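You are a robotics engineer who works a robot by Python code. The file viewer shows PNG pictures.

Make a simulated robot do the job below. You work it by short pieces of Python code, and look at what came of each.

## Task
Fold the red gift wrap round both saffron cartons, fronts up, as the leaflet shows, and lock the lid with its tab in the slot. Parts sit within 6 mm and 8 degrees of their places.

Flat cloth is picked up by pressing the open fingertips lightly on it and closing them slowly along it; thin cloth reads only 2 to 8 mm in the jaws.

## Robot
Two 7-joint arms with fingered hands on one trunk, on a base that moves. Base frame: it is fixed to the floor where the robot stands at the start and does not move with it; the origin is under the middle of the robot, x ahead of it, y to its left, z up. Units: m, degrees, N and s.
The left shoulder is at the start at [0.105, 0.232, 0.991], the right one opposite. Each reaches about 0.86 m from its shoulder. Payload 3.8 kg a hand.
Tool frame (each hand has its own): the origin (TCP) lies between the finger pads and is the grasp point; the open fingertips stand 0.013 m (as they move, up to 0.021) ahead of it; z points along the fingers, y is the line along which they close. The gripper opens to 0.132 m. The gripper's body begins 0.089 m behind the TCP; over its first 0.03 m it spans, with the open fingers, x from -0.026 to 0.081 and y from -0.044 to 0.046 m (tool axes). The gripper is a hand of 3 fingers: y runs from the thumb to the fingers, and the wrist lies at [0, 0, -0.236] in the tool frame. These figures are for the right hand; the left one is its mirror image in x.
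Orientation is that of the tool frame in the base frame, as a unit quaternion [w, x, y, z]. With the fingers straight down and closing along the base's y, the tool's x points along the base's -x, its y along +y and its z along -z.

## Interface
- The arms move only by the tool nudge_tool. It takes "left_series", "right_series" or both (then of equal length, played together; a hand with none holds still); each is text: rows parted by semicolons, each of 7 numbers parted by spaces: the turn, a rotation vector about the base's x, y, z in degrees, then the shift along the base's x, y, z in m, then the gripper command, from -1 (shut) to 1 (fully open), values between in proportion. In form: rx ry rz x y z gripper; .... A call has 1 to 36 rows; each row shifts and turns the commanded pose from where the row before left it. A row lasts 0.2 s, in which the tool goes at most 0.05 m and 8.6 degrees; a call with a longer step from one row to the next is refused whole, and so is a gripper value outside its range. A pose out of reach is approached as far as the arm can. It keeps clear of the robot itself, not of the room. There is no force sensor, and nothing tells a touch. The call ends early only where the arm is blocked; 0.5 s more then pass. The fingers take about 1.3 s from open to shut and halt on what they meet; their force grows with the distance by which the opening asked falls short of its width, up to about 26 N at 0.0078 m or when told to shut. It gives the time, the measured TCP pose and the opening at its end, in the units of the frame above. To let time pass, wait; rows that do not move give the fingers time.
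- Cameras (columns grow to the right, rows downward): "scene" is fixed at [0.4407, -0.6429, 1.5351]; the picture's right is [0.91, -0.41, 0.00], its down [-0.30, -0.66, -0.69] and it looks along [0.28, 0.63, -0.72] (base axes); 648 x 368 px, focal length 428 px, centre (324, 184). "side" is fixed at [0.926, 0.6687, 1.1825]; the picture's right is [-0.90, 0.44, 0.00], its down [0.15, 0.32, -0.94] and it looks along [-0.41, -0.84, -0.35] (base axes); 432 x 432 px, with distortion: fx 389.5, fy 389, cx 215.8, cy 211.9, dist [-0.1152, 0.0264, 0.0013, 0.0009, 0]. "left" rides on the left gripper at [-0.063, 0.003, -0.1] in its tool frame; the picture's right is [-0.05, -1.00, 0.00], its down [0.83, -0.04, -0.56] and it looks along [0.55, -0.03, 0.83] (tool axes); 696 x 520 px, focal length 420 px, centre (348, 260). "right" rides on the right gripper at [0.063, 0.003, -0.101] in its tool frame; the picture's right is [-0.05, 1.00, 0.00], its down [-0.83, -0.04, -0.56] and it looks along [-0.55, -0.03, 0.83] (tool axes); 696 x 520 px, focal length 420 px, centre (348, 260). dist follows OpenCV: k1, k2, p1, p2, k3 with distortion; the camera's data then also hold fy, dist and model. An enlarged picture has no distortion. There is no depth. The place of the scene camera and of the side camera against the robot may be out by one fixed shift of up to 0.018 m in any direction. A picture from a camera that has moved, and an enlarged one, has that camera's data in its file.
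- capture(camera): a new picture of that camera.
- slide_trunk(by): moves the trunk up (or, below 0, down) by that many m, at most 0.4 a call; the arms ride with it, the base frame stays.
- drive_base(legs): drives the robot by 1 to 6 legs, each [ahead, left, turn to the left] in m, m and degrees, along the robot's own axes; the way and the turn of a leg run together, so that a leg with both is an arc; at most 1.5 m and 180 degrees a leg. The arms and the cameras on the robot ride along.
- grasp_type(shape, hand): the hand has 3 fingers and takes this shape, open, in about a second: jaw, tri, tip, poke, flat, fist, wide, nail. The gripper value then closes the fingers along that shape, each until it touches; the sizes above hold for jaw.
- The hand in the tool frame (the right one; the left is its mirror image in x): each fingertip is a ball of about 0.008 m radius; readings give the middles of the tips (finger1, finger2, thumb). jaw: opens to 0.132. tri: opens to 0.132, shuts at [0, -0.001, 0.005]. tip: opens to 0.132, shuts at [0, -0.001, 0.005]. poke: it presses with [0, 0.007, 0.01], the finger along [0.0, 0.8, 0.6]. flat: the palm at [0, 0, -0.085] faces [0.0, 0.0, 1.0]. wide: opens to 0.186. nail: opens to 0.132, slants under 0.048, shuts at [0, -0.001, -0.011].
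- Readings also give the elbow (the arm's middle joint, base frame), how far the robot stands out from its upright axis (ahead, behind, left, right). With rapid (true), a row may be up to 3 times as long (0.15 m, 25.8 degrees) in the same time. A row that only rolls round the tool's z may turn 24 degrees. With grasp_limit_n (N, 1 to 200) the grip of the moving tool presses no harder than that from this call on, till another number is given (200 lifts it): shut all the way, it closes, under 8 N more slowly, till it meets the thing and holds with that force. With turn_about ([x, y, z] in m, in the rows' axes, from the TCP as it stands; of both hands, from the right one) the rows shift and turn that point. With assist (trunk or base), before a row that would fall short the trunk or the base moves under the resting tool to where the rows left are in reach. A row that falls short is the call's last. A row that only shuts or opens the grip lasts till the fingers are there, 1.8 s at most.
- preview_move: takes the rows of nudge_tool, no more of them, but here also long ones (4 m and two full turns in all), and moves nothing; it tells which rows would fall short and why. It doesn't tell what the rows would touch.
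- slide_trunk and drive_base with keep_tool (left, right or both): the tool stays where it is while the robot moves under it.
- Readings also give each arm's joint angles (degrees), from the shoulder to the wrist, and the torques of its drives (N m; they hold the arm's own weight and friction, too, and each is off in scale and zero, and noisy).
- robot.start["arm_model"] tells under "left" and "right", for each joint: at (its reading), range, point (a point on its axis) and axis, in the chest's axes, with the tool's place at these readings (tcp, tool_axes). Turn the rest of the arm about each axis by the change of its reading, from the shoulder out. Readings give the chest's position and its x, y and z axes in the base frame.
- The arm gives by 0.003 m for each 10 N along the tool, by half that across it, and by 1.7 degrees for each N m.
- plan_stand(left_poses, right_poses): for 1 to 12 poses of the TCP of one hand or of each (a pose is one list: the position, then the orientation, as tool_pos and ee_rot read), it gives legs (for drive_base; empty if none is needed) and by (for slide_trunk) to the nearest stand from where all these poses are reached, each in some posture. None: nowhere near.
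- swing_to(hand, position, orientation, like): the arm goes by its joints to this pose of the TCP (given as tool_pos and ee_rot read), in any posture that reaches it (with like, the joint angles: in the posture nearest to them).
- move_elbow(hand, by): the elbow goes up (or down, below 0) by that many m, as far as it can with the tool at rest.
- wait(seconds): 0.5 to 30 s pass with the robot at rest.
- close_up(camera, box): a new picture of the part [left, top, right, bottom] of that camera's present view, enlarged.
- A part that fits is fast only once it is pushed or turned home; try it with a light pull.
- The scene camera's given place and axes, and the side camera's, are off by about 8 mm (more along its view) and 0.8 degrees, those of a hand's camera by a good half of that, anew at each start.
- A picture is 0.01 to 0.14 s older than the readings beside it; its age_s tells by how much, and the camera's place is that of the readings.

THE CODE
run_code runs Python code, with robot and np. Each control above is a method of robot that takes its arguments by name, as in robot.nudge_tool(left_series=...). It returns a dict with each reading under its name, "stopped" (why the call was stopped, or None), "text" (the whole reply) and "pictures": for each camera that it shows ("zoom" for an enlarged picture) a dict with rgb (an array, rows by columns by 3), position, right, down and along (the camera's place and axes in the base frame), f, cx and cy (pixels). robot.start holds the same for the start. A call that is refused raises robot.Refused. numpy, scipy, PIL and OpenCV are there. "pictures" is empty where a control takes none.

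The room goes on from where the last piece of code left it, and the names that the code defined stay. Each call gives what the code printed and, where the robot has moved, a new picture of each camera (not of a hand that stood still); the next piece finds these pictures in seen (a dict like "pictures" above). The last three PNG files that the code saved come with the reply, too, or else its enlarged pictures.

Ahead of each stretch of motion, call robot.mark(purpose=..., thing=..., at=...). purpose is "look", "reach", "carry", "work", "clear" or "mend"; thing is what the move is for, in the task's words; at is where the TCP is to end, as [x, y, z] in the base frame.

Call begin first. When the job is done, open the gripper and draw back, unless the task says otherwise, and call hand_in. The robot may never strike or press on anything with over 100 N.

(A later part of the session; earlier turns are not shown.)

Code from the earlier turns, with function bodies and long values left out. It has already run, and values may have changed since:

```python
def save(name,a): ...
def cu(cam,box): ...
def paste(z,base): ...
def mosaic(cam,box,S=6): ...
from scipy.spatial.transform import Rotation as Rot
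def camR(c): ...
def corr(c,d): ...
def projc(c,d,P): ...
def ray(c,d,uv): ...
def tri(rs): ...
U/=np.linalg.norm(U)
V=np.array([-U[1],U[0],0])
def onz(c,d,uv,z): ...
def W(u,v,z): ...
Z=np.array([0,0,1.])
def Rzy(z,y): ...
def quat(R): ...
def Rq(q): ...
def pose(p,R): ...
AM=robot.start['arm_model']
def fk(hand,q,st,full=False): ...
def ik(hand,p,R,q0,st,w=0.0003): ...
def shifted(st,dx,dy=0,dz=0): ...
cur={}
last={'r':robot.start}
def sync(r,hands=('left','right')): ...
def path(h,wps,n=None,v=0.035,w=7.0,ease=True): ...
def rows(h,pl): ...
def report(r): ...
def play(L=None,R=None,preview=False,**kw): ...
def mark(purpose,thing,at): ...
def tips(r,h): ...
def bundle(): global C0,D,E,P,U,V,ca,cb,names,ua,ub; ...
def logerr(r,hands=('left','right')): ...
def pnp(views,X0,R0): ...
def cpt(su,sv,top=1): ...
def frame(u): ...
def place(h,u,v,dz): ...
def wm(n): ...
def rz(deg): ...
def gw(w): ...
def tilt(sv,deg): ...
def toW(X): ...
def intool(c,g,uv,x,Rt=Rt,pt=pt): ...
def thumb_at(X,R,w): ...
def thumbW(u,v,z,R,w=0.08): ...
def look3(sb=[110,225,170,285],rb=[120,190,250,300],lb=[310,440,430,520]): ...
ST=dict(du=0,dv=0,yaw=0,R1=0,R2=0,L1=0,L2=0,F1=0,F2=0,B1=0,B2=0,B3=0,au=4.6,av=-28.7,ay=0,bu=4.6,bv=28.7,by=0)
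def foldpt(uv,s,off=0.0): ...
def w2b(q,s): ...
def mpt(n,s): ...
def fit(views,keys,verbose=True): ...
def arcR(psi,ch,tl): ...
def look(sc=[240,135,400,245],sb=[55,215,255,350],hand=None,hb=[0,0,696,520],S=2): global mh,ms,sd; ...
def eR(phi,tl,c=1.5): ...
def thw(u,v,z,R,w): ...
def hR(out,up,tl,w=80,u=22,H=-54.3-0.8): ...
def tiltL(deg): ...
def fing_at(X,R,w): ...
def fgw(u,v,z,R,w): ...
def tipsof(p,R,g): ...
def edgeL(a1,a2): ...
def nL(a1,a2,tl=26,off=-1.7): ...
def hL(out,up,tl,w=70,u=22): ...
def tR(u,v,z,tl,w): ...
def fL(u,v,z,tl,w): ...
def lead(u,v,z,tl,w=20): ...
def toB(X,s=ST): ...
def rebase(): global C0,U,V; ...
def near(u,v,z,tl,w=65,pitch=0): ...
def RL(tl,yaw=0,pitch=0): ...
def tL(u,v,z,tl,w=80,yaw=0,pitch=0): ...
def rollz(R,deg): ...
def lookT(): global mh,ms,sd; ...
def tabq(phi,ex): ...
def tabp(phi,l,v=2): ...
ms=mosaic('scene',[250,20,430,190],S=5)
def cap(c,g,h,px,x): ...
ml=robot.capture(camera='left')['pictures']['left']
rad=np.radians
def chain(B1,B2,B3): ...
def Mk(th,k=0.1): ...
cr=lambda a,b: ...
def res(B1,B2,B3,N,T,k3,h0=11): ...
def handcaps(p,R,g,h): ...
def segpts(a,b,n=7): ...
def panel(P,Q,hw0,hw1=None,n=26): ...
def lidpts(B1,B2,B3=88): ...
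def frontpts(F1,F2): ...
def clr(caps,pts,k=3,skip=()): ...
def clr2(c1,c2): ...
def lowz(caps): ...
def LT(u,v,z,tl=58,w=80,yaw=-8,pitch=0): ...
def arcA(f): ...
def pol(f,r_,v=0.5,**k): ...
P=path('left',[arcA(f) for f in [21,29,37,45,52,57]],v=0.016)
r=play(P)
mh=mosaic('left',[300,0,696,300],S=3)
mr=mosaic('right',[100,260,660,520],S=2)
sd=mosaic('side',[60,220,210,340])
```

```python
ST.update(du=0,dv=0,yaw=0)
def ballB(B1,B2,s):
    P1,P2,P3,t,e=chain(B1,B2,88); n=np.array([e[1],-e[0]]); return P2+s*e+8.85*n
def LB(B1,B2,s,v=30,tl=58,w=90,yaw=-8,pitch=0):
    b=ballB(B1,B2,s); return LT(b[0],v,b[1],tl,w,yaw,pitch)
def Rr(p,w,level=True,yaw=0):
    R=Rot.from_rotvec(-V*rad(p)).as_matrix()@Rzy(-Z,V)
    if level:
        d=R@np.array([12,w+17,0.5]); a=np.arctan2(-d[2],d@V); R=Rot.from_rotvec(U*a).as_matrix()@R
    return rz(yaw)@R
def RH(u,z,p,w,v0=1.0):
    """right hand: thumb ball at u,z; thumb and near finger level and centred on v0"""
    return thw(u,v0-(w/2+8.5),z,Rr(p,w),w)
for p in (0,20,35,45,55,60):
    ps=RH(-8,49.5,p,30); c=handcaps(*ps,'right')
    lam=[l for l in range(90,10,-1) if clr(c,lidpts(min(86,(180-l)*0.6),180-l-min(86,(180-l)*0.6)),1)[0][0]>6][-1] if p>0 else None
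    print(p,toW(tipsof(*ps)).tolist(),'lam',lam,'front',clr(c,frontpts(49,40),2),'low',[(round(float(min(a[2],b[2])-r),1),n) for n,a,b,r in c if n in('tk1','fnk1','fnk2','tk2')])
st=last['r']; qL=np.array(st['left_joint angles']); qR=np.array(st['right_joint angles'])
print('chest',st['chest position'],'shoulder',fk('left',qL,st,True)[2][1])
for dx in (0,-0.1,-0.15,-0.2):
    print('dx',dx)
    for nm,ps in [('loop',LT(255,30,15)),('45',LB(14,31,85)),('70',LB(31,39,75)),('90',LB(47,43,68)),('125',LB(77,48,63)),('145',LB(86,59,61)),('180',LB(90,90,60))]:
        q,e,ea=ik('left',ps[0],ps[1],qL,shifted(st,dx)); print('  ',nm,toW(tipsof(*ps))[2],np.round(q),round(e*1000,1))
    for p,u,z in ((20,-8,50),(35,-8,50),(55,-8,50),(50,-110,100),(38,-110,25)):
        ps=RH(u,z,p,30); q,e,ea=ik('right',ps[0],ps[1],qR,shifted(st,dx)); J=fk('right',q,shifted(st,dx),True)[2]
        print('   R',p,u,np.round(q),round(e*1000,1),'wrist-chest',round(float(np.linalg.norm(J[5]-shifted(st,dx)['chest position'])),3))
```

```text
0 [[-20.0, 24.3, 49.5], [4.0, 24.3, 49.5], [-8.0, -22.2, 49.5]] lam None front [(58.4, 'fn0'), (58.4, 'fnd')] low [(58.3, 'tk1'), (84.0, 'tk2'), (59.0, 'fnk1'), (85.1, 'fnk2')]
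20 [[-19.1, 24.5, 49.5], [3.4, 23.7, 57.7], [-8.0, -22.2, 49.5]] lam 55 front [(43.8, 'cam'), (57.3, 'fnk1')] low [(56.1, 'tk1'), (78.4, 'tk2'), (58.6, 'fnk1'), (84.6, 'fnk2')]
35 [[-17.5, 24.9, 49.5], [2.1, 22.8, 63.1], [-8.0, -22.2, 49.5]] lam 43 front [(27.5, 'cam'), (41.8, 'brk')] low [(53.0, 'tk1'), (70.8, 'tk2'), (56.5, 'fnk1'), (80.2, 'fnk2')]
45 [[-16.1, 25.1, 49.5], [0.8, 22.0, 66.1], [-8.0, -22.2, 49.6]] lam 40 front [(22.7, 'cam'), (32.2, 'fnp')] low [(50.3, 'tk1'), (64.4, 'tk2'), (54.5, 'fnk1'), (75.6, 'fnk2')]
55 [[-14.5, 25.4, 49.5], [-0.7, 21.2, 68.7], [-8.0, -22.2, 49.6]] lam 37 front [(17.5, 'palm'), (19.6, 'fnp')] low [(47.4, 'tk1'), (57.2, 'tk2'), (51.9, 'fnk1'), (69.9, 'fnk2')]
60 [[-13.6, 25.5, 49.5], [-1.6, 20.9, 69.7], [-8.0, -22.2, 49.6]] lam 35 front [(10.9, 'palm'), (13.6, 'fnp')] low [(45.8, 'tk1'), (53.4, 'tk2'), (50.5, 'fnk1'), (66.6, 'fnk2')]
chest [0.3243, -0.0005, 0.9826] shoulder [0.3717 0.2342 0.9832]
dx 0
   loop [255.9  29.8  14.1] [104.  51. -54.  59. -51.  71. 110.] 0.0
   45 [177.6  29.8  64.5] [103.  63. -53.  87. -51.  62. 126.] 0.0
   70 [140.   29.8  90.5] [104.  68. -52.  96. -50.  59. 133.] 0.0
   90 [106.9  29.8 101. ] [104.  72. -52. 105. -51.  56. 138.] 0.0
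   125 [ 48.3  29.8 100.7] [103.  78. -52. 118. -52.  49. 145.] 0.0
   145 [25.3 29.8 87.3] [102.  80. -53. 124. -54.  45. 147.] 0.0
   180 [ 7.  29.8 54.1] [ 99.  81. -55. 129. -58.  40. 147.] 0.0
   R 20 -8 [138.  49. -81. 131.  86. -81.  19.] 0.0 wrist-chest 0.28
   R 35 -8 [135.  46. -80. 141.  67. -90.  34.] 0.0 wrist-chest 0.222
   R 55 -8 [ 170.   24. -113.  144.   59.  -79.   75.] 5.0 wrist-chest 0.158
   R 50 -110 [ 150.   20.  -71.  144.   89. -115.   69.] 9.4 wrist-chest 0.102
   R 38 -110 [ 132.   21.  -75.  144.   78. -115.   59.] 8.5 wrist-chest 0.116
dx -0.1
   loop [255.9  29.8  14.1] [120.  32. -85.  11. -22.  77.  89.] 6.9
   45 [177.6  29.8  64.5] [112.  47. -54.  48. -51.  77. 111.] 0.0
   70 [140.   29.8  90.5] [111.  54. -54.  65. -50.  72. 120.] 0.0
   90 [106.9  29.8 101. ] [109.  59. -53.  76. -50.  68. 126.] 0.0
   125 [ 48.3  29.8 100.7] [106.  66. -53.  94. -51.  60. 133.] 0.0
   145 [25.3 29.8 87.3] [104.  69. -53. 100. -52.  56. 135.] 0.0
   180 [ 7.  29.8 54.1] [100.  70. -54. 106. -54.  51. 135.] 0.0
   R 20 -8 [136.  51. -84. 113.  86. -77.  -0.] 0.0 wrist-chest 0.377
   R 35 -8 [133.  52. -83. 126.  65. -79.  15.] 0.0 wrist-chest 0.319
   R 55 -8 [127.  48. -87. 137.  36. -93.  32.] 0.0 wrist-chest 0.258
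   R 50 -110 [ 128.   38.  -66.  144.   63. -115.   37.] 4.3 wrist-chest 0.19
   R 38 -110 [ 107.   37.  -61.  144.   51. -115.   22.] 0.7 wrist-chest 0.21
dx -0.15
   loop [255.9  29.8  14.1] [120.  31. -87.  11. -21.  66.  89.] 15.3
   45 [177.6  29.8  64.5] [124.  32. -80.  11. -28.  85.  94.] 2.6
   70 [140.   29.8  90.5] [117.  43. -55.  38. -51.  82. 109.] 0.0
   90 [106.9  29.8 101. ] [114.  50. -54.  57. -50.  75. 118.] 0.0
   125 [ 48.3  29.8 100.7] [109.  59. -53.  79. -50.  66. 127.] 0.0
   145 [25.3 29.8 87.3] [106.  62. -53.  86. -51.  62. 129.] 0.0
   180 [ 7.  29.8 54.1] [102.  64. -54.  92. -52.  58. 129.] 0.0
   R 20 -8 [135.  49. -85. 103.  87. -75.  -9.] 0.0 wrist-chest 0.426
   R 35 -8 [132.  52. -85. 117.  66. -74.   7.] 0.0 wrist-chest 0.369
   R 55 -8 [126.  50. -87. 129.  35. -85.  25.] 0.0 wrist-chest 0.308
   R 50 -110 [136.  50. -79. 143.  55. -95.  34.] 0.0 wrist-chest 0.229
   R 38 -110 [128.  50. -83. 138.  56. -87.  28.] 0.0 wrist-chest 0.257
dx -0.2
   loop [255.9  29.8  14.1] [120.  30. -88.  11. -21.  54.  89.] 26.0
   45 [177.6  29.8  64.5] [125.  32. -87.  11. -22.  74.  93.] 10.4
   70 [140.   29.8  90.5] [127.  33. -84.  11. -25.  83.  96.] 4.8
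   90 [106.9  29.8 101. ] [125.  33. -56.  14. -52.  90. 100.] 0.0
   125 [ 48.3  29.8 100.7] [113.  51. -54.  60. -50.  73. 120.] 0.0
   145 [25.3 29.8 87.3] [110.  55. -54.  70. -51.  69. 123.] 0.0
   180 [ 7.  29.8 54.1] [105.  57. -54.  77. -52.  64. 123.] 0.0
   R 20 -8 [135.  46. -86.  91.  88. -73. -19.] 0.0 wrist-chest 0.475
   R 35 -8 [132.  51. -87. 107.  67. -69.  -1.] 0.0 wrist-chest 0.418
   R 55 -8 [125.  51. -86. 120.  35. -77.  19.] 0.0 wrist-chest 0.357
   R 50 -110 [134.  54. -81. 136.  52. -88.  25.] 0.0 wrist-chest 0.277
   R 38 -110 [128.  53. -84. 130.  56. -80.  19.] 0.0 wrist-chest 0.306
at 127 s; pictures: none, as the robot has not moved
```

```python
PL=path('left',[pol(46,172),pol(34,178.5),pol(24,186,10,w=84),pol(14,191,26,w=90),LT(243,30,19,w=90)],v=0.02)
PR=path('right',[thw(15,-25.5,49,Rr(0,36,False),36),thw(-2,-25.5,49.3,Rr(0,36,False),36),RH(-5,49.3,22,32)],n=len(PL),v=0.006,w=5)
print(len(PL))
for i in range(0,len(PL),3): print(i,toW(tipsof(*PL[i]))[2],toW(tipsof(*PR[i]))[2],clr2(handcaps(*PL[i],'left'),handcaps(*PR[i],'right'))[0])
print(clr(handcaps(*PL[-1],'left'),lidpts(0,21)),lowz(handcaps(*PL[-1],'left')))
play(PL,PR,preview=True)
```

```text
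11
0 [162.5   0.3 136.3] [ 15.7 -24.8  44.6] (51.5, 'cam', 'wrist')
3 [204.8   0.  108.3] [  3.5 -25.2  49.2] (92.7, 'cam', 'dark')
6 [240.7  12.9  69.2] [ -4.2 -24.5  48.9] (150.2, 'cam', 'dark')
9 [246.9  29.4  23.4] [ -5.1 -23.4  49.2] (175.0, 'cam', 'ffk2')
[(12.5, 'tk1'), (12.5, 'tm'), (14.6, 'tk2')] [(9.8, 't0'), (9.8, 'td')]
every row is in reach
left fingertips at the last pose, as now bent (base frame): [[0.904, 0.008, 0.884], [0.928, 0.007, 0.885], [0.919, 0.06, 0.804]]
right fingertips at the last pose, as now bent (base frame): [[0.661, 0.034, 0.834], [0.683, 0.036, 0.843], [0.677, -0.016, 0.834]]
at 127 s; pictures: scene, side
```

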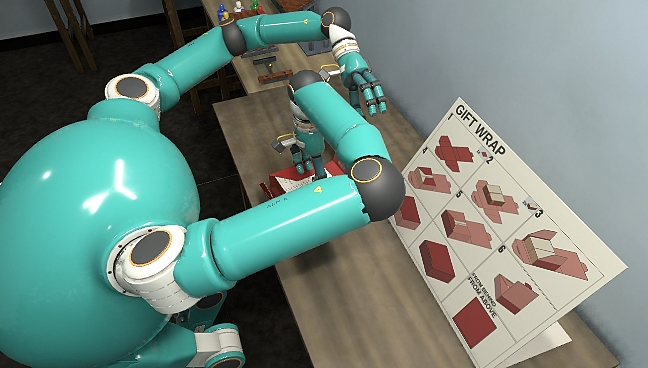

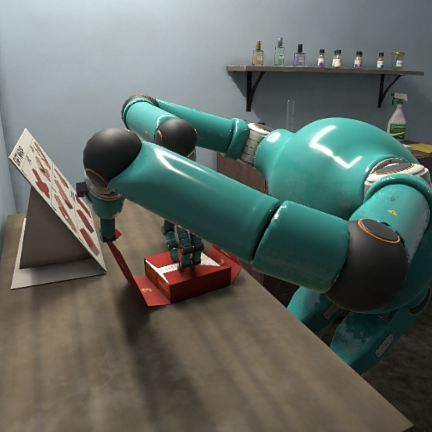

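```python
PL=path('left',[pol(46,172),pol(34,178.5),pol(24,186,10,w=84),pol(14,191,26,w=90),LT(247,30,19,w=90)],n=14,v=0.02)
PR=path('right',[thw(15,-25.5,49,Rr(0,36,False),36),thw(-2,-25.5,49.3,Rr(0,36,False),36),RH(-5,49.3,22,32)],n=14,v=0.006,w=5)
mark('reach','lid of the gift wrap',PL[-1][0])
r=play(PL,PR)
print(toW(tips(r,'left')),toW(tips(r,'right')))
mh=mosaic('left',[300,0,696,300],S=3); save('c.png',mh['rgb'])
mr=mosaic('right',[0,0,696,520],S=2); save('b.png',mr['rgb'])
sd=mosaic('side',[30,240,210,350]); save('a.png',sd['rgb'])
```

```text
left [0.9213 0.0377 0.8486] err mm [-2.  -0.9  2. ] deg [ 0.1  0.  -0.1] w 0.0892 q [103.9, 52.5, -54.2, 63.3, -50.6, 69.3, 112.6]
right [0.6735 0.0082 0.8406] err mm [-0.4 -0.5  3.9] deg [-0.3 -0.2  0.2] w 0.0313 q [140.8, 49.3, -83.6, 131.6, 84.1, -79.3, 20.3]
[[225.8 -25.8 108. ]
 [249.7 -29.1 109.4]
 [246.5  29.5  20.3]] [[-17.2  25.8  53. ]
 [  6.1  24.2  61.4]
 [ -6.3 -25.8  54.2]]
at 131 s; pictures: scene, right, left, side, c.png, b.png, a.png
```

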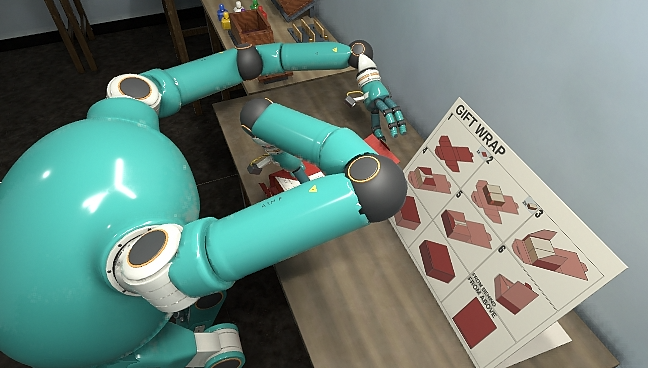

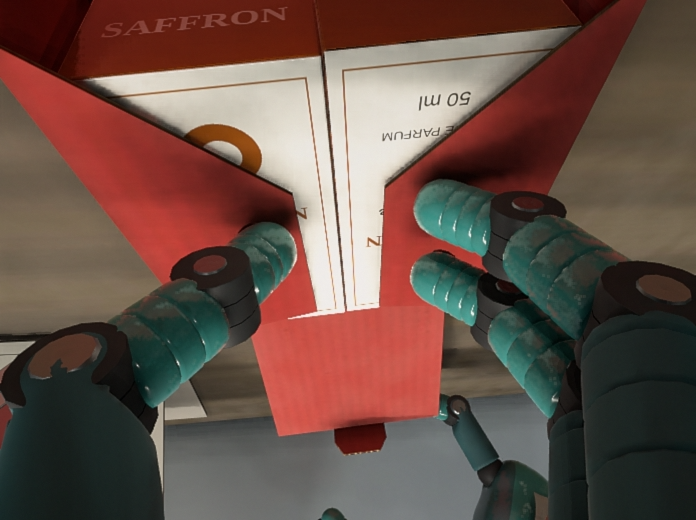

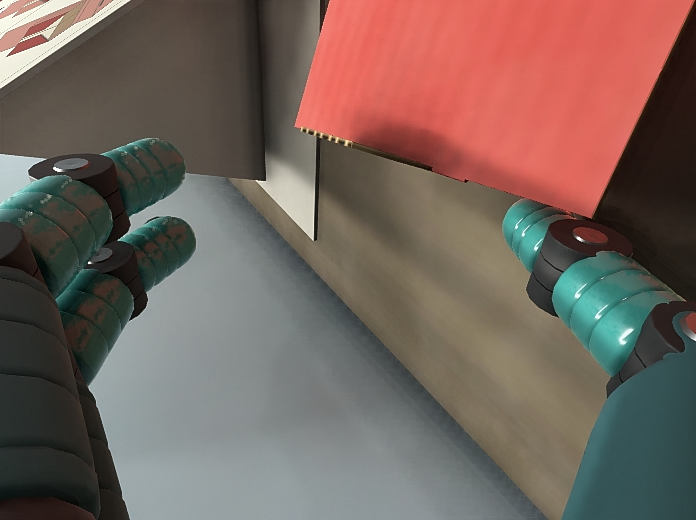

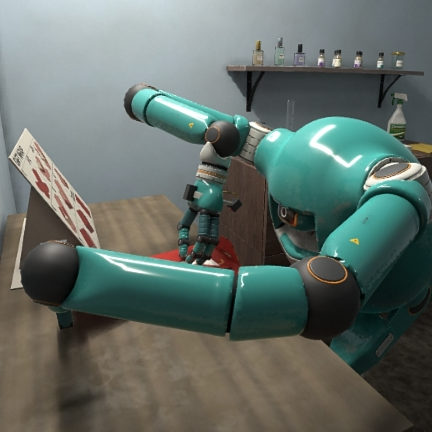

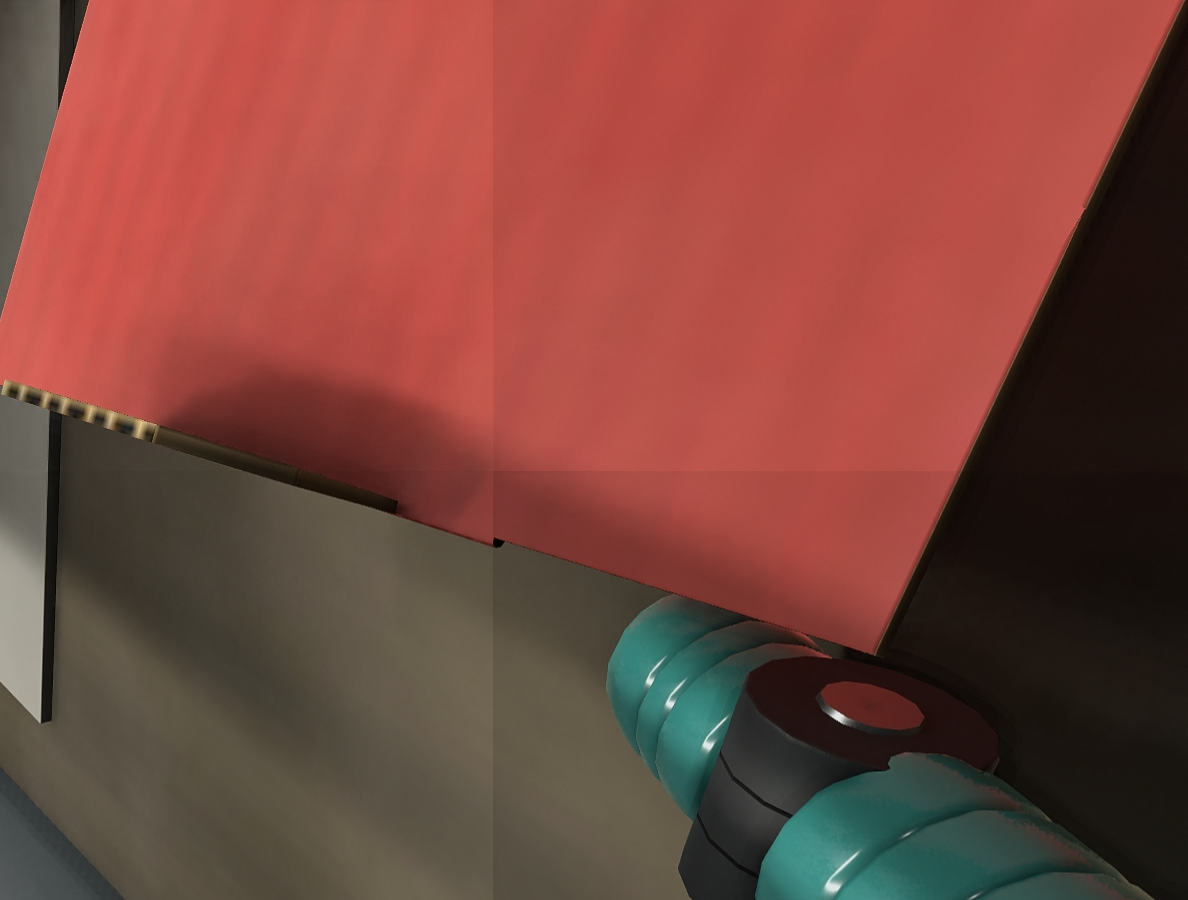

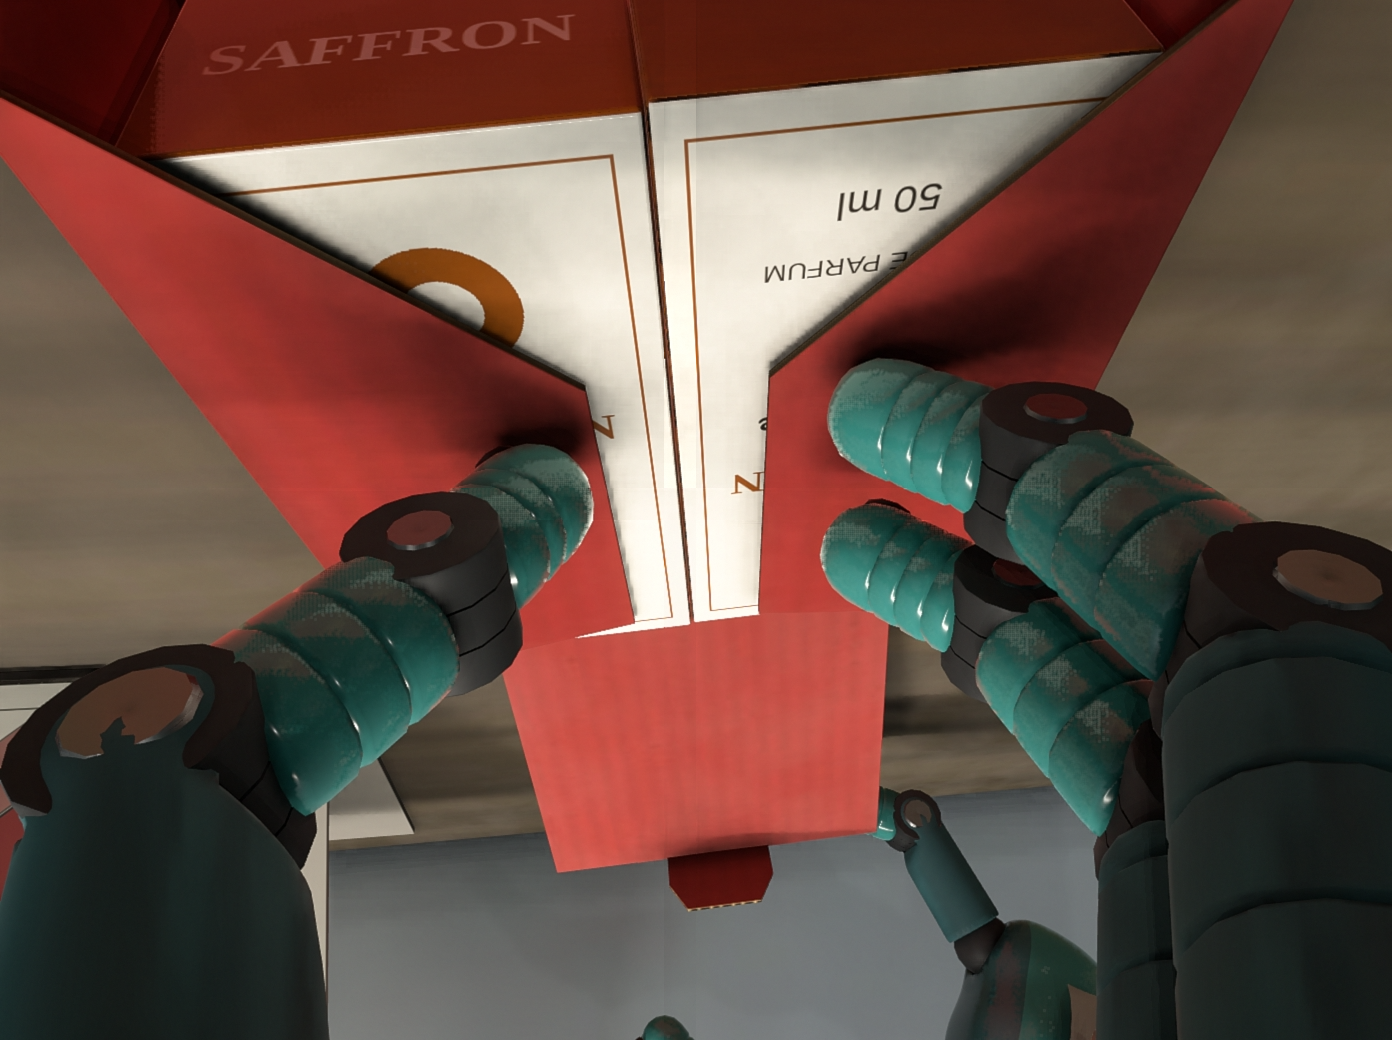

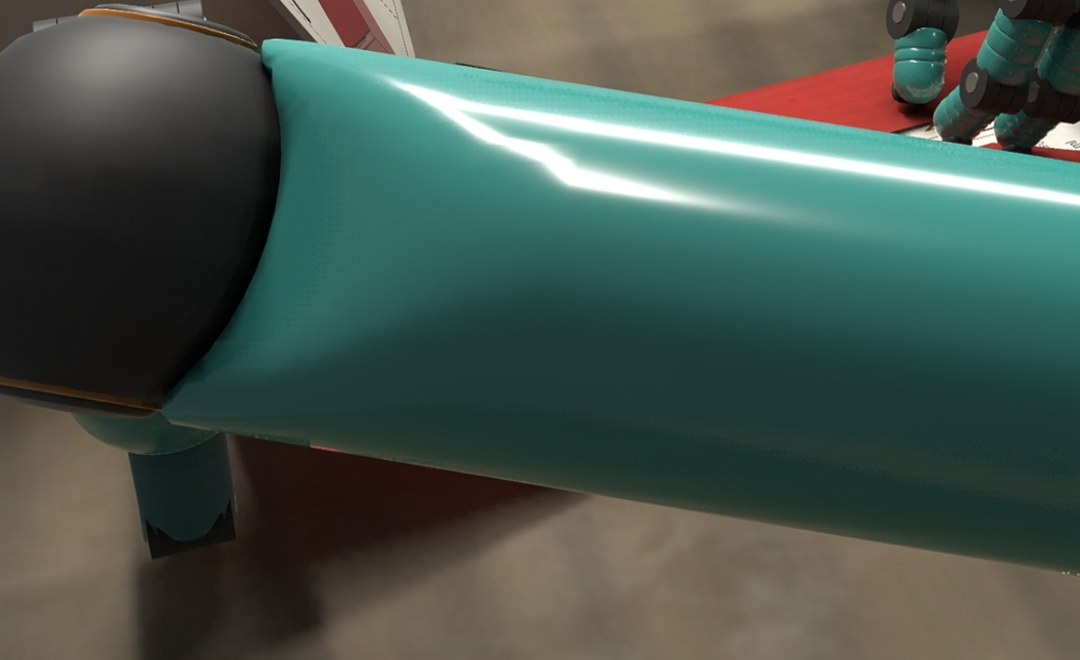

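```python
ST.update(B1=1,B2=22)
fit([(mh,3,dict(tR=(5,381),tL=(157,425),t0L=(398,501),lidL=(876,651))),
     (mr,2,dict(lidR=(557,872),lidL=(877,832),RtFo=(586,386),LtFo=(769,372),RtBo=(634,622),LtBo=(758,613),tR=(688,908),tL=(762,898),aFL=(643,113),bFR=(650,103)))],['du','dv','yaw','B1','B2','B3','R1','L1','au','bu'])
print({n:toW(mpt(n,ST))[0].tolist() for n in ['lidL','RtF','LtF','RtB','LtB']})
```

```text
{'du': -0.5, 'dv': -0.6, 'yaw': 0.1, 'B1': 1.1, 'B2': 20.7, 'B3': 89.4, 'R1': 84.4, 'L1': 87.1, 'au': 6.3, 'bu': 5.7} rms 2.12
{'tR': [5, 1], 't0L': [-5, 4], 'lidL': [-26, -10]}
{'lidR': [7, -3], 'lidL': [3, -4], 'RtFo': [2, 5], 'LtFo': [2, -3], 'RtBo': [4, 1], 'LtBo': [3, -6], 'tR': [5, -2], 'tL': [4, -2]}
{'lidL': [228.4, 59.5, 49.0], 'RtF': [-14.1, -14.8, 39.6], 'LtF': [-14.2, 11.6, 39.3], 'RtB': [57.3, -14.7, 39.6], 'LtB': [57.2, 11.7, 39.3]}
at 131 s; pictures: none, as the robot has not moved
```

```python
K=[(14,31,88),(31,39,76),(47,43,68),(62,46,64),(74,47,62)]
wp=[LT(222,30,18,w=90),LT(198,30,27,w=90)]+[LB(*k) for k in K]
PL=path('left',wp,v=0.02)
print(len(PL))
cR=handcaps(*cur['right'],'right')
for k in K:
    c=handcaps(*LB(*k),'left'); L=lidpts(k[0],k[1])
    print(k,np.round(ballB(*k)),'thumb',clr(c,L,3),'rest',clr(c,L,2,skip=('t0','td','tk1','tm','tk2','tp')),'R-lid',clr(cR,L,1),clr2(c,cR)[0])
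play(PL,preview=True)
```

```text
15
(14, 31, 88) [179.  68.] thumb [(-6.9, 'tm'), (-6.7, 'tk1'), (-3.5, 'td')] rest [(33.2, 'ff0'), (33.2, 'ffd')] R-lid [(74.7, 'ff0')] (126.8, 'cam', 'ffk2')
(31, 39, 76) [139.  92.] thumb [(-2.5, 'tk1'), (-1.1, 'tm'), (0.7, 'td')] rest [(24.3, 'fn0'), (24.3, 'fnd')] R-lid [(74.7, 'ff0')] (110.1, 'fnk1', 'dark')
(47, 43, 68) [106. 102.] thumb [(0.7, 'tk1'), (0.9, 't0'), (0.9, 'td')] rest [(22.7, 'fn0'), (22.7, 'fnd')] R-lid [(72.3, 'dark')] (78.6, 'fn0', 'dark')
(62, 46, 64) [ 76. 104.] thumb [(0.6, 't0'), (0.6, 'td'), (3.3, 'tk1')] rest [(25.2, 'fn0'), (25.2, 'fnd')] R-lid [(27.8, 'dark')] (50.6, 'fn0', 'dark')
(74, 47, 62) [ 54. 102.] thumb [(0.3, 't0'), (0.3, 'td'), (4.9, 'tk1')] rest [(35.8, 'fn0'), (35.8, 'fnd')] R-lid [(12.6, 'ffp')] (30.0, 'fn0', 'dark')
every row is in reach
left fingertips at the last pose, as now bent (base frame): [[0.716, -0.013, 0.971], [0.74, -0.014, 0.973], [0.731, 0.044, 0.883]]
at 131 s; pictures: scene, side
```

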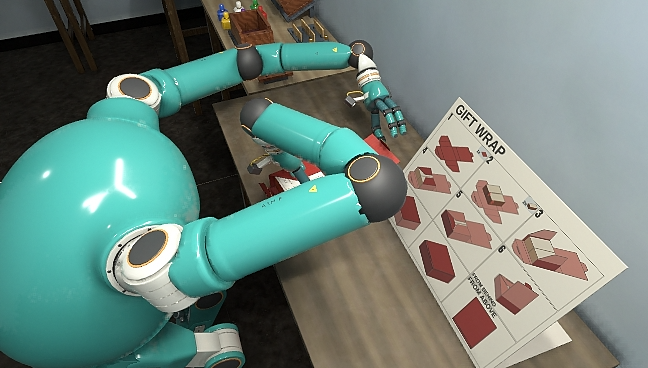

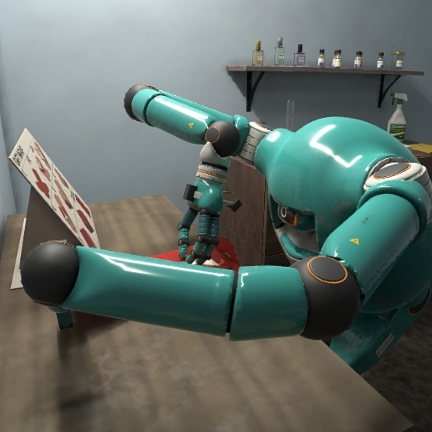

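```python
K=[(14,31,82),(31,39,66),(47,43,58),(64,43,57)]
wp=[LT(222,30,18,w=92),LT(196,30,26,w=94)]+[LB(*k,w=96) for k in K]
PL=path('left',wp,v=0.018)
for k in K:
    c=handcaps(*LB(*k,w=96),'left'); L=lidpts(k[0],k[1])
    print(k,np.round(ballB(*k)),'rest',clr(c,L,2,skip=('t0','td','tk1','tm','tk2','tp')),'R-lid',clr(cR,L,1),clr2(c,cR)[0])
mark('work','back wall and lid of the gift wrap',PL[-1][0])
r=play(PL)
print(toW(tips(r,'left')),toW(tips(r,'right')))
def look3(sb=[90,200,260,330],sc=[260,110,400,220]):
    global ml,mr,sd,ms
    ml=mosaic('left',[0,0,696,520],S=2); mr=mosaic('right',[0,0,696,520],S=2); sd=mosaic('side',sb); ms=mosaic('scene',sc)
    save('a.png',sd['rgb']); save('b.png',mr['rgb']); save('c.png',ml['rgb'])
look3()
```

```text
(14, 31, 82) [175.  63.] rest [(35.5, 'ff0'), (35.5, 'ffd')] R-lid [(74.7, 'ff0')] (121.8, 'cam', 'ffk2')
(31, 39, 66) [136.  83.] rest [(22.7, 'fn0'), (22.7, 'fnd')] R-lid [(74.7, 'ff0')] (103.2, 'cam', 'ffk2')
(47, 43, 58) [106.  92.] rest [(19.0, 'fn0'), (19.0, 'fnd')] R-lid [(72.3, 'dark')] (77.8, 'fnk1', 'dark')
(64, 43, 57) [78. 99.] rest [(23.4, 'fn0'), (23.4, 'fnd')] R-lid [(27.6, 'dark')] (52.4, 'fn0', 'dark')
left [0.7551 0.0207 0.9307] err mm [0.1 0.6 1.9] deg [ 0.1 -0.2 -0.1] w 0.095 q [103.0, 74.4, -51.5, 111.6, -52.2, 52.1, 141.5]
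right [0.6735 0.0083 0.8406] err mm [-0.4 -0.4  3.9] deg [-0.3 -0.2  0.2] w 0.0325 q [140.8, 49.2, -83.6, 131.6, 84.1, -79.3, 20.3]
[[ 58.2 -26.9 194.6]
 [ 81.7 -30.6 193.5]
 [ 79.9  31.3  99.2]] [[-17.2  25.9  53. ]
 [  6.1  24.3  61.4]
 [ -5.  -24.7  54.1]]
at 134 s; pictures: scene, left, side, a.png, b.png, c.png
```

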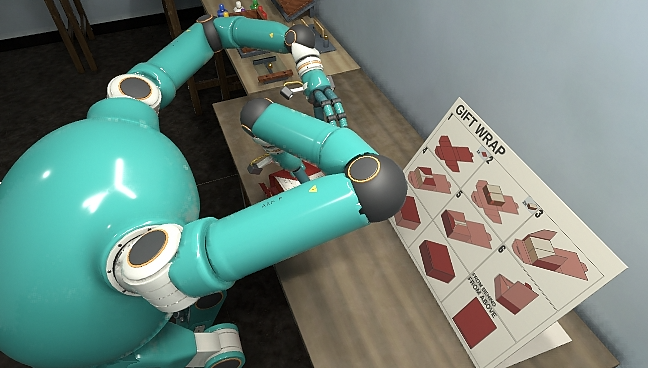

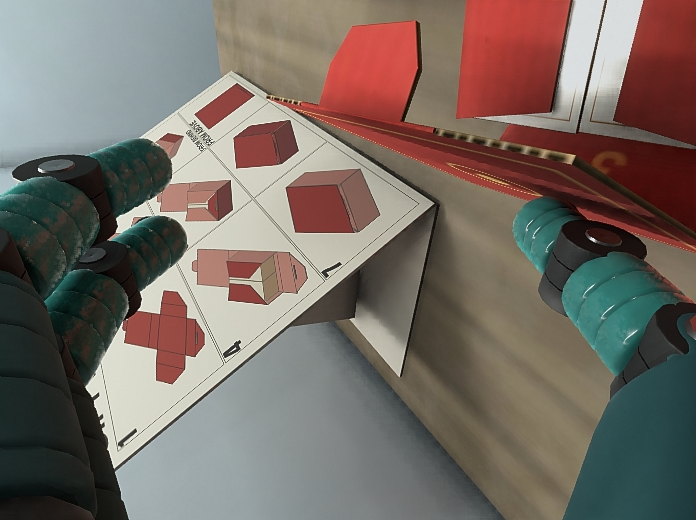

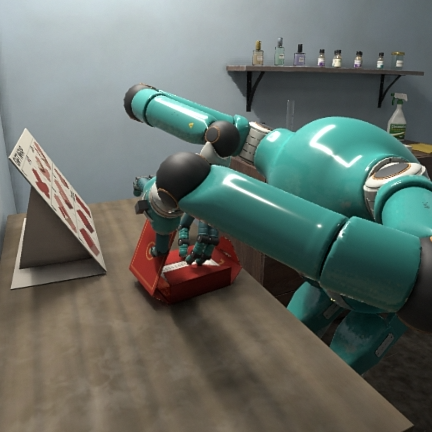

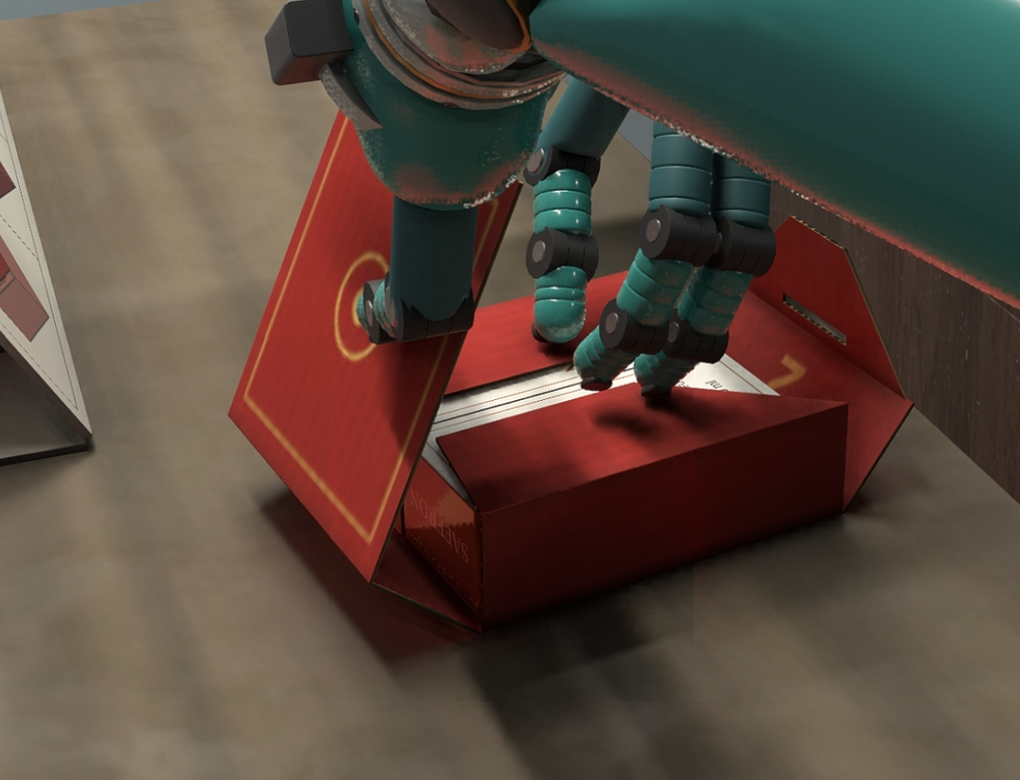

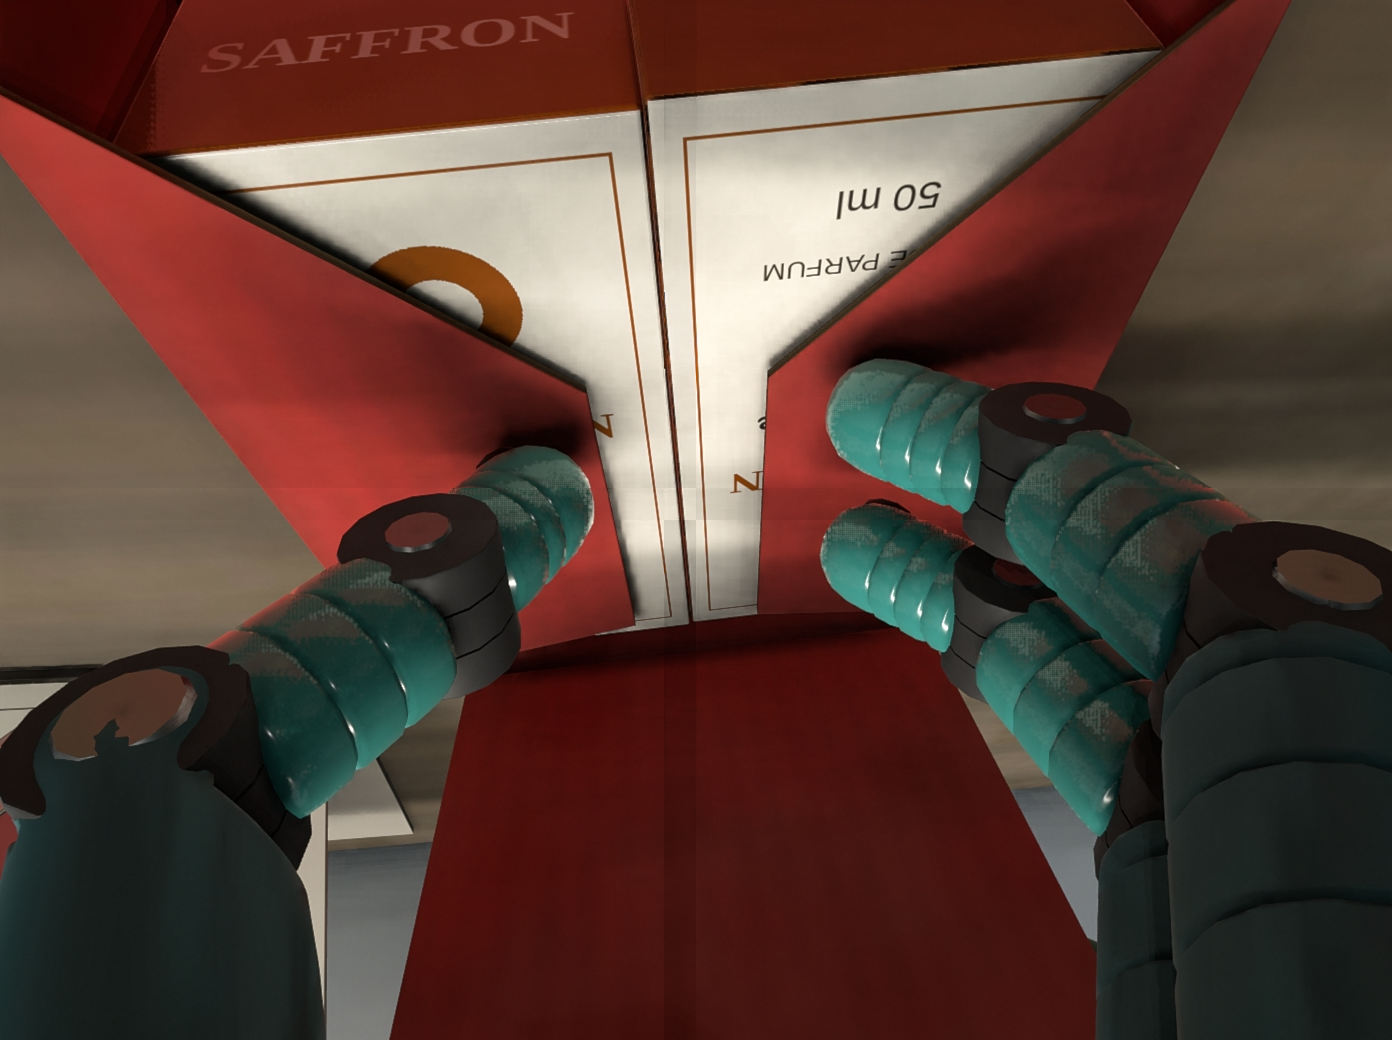

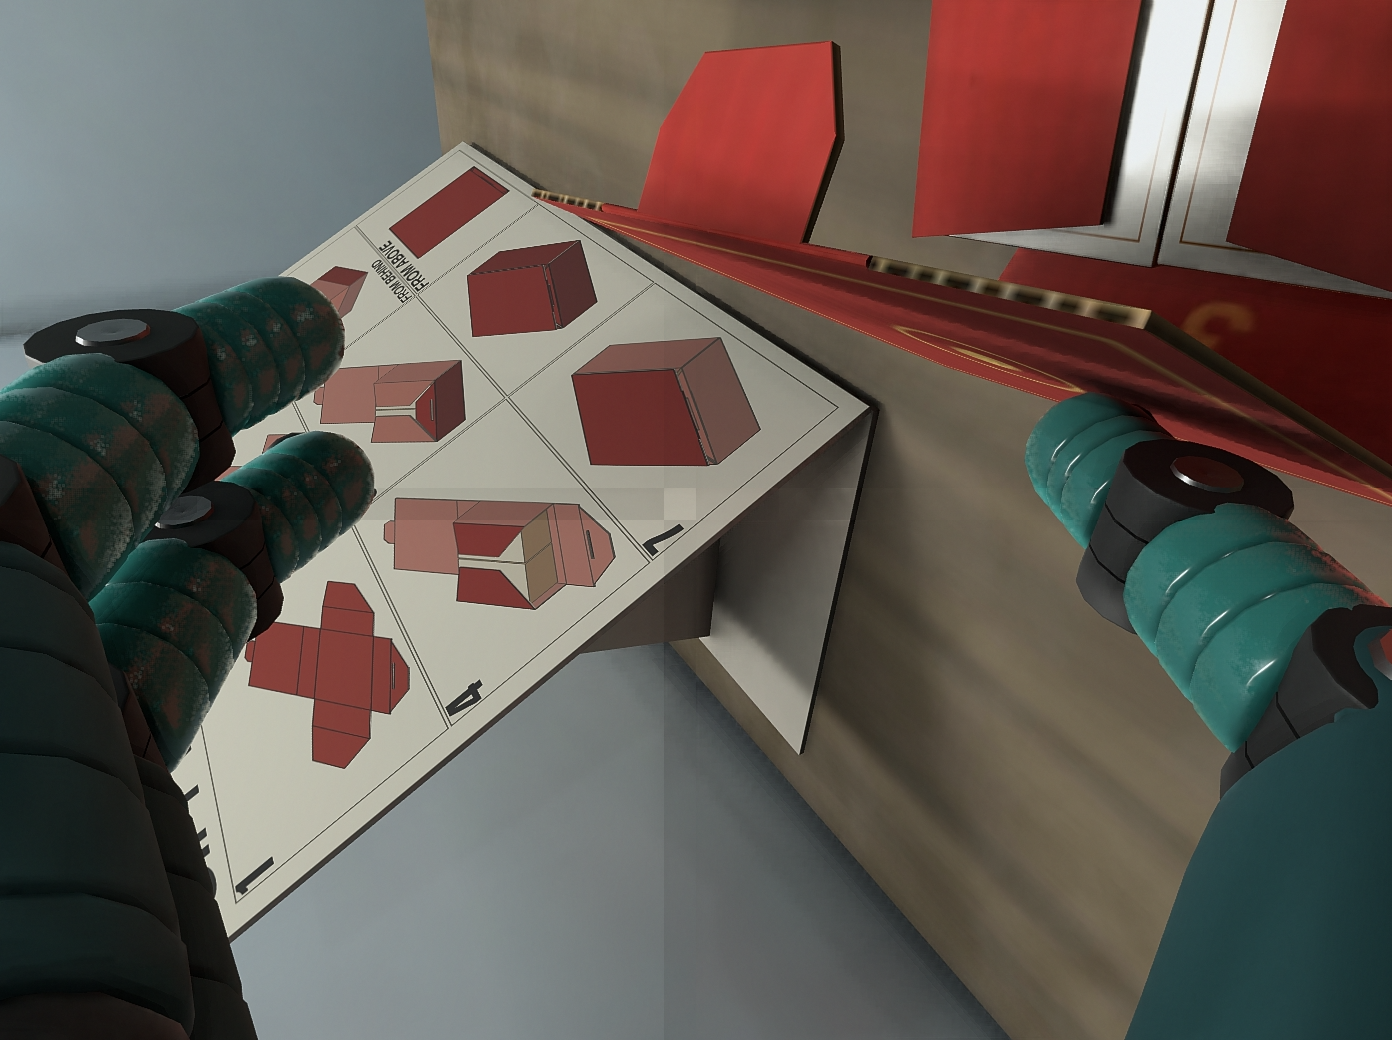

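```python
ST.update(B1=45,B2=65)
fit([(ml,3,dict(tRo=(706,53),tLo=(832,41),t1Lo=(835,137),lidLo=(1143,327),lidL=(1150,311),RtBo=(1103,224),LtBo=(1227,242))),
     (sd,1,dict(BwLo=(372,583),BwRo=(229,415),BL=(481,630),FL=(845,511),FwL=(912,402),LwFo=(847,403),LwBo=(482,511),FtL=(843,248),FtR=(792,216)))],['du','dv','yaw','B1','B2','B3','R1','L1','F1','F2'])
```

```text
{'du': 0.2, 'dv': 1.3, 'yaw': 0.1, 'B1': 40.5, 'B2': 74.3, 'B3': 89.7, 'R1': 84.5, 'L1': 90.8, 'F1': 51.4, 'F2': 37.0} rms 1.47
{'LtBo': [4, -9]}
{'BL': [3, 3], 'LwBo': [-1, 4]}
at 134 s; pictures: none, as the robot has not moved
```

```python
mark('work','lid of the gift wrap',cur['left'][0])
r=robot.drive_base(legs=[[-0.17,0,0]],keep_tool='both'); last['r']=r
report(r); print(r['robot x, y, heading'],r['chest position'])
print(toW(tips(r,'left')),toW(tips(r,'right')))
look3()
```

```text
left [0.7514 0.0173 0.9299] err mm [-3.6 -2.8  1.1] deg [-0.1 -0.1 -0.3] w 0.095 q [112.9, 51.6, -53.9, 61.0, -50.6, 73.4, 119.6]
right [0.671  0.008  0.8397] err mm [-2.9 -0.7  3. ] deg [-0.2 -0.2  0.1] w 0.0307 q [135.2, 48.6, -86.3, 99.9, 84.9, -73.1, -11.7]
[0.0912, 0.0011, -0.2] [0.1512, -0.0003, 0.9839]
[[ 54.2 -29.8 193.9]
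 [ 77.7 -33.5 192.7]
 [ 75.9  28.1  98.4]] [[-19.7  25.9  52.1]
 [  3.6  24.3  60.5]
 [ -8.  -24.4  51.4]]
at 138 s; pictures: scene, left, side, a.png, b.png, c.png
```

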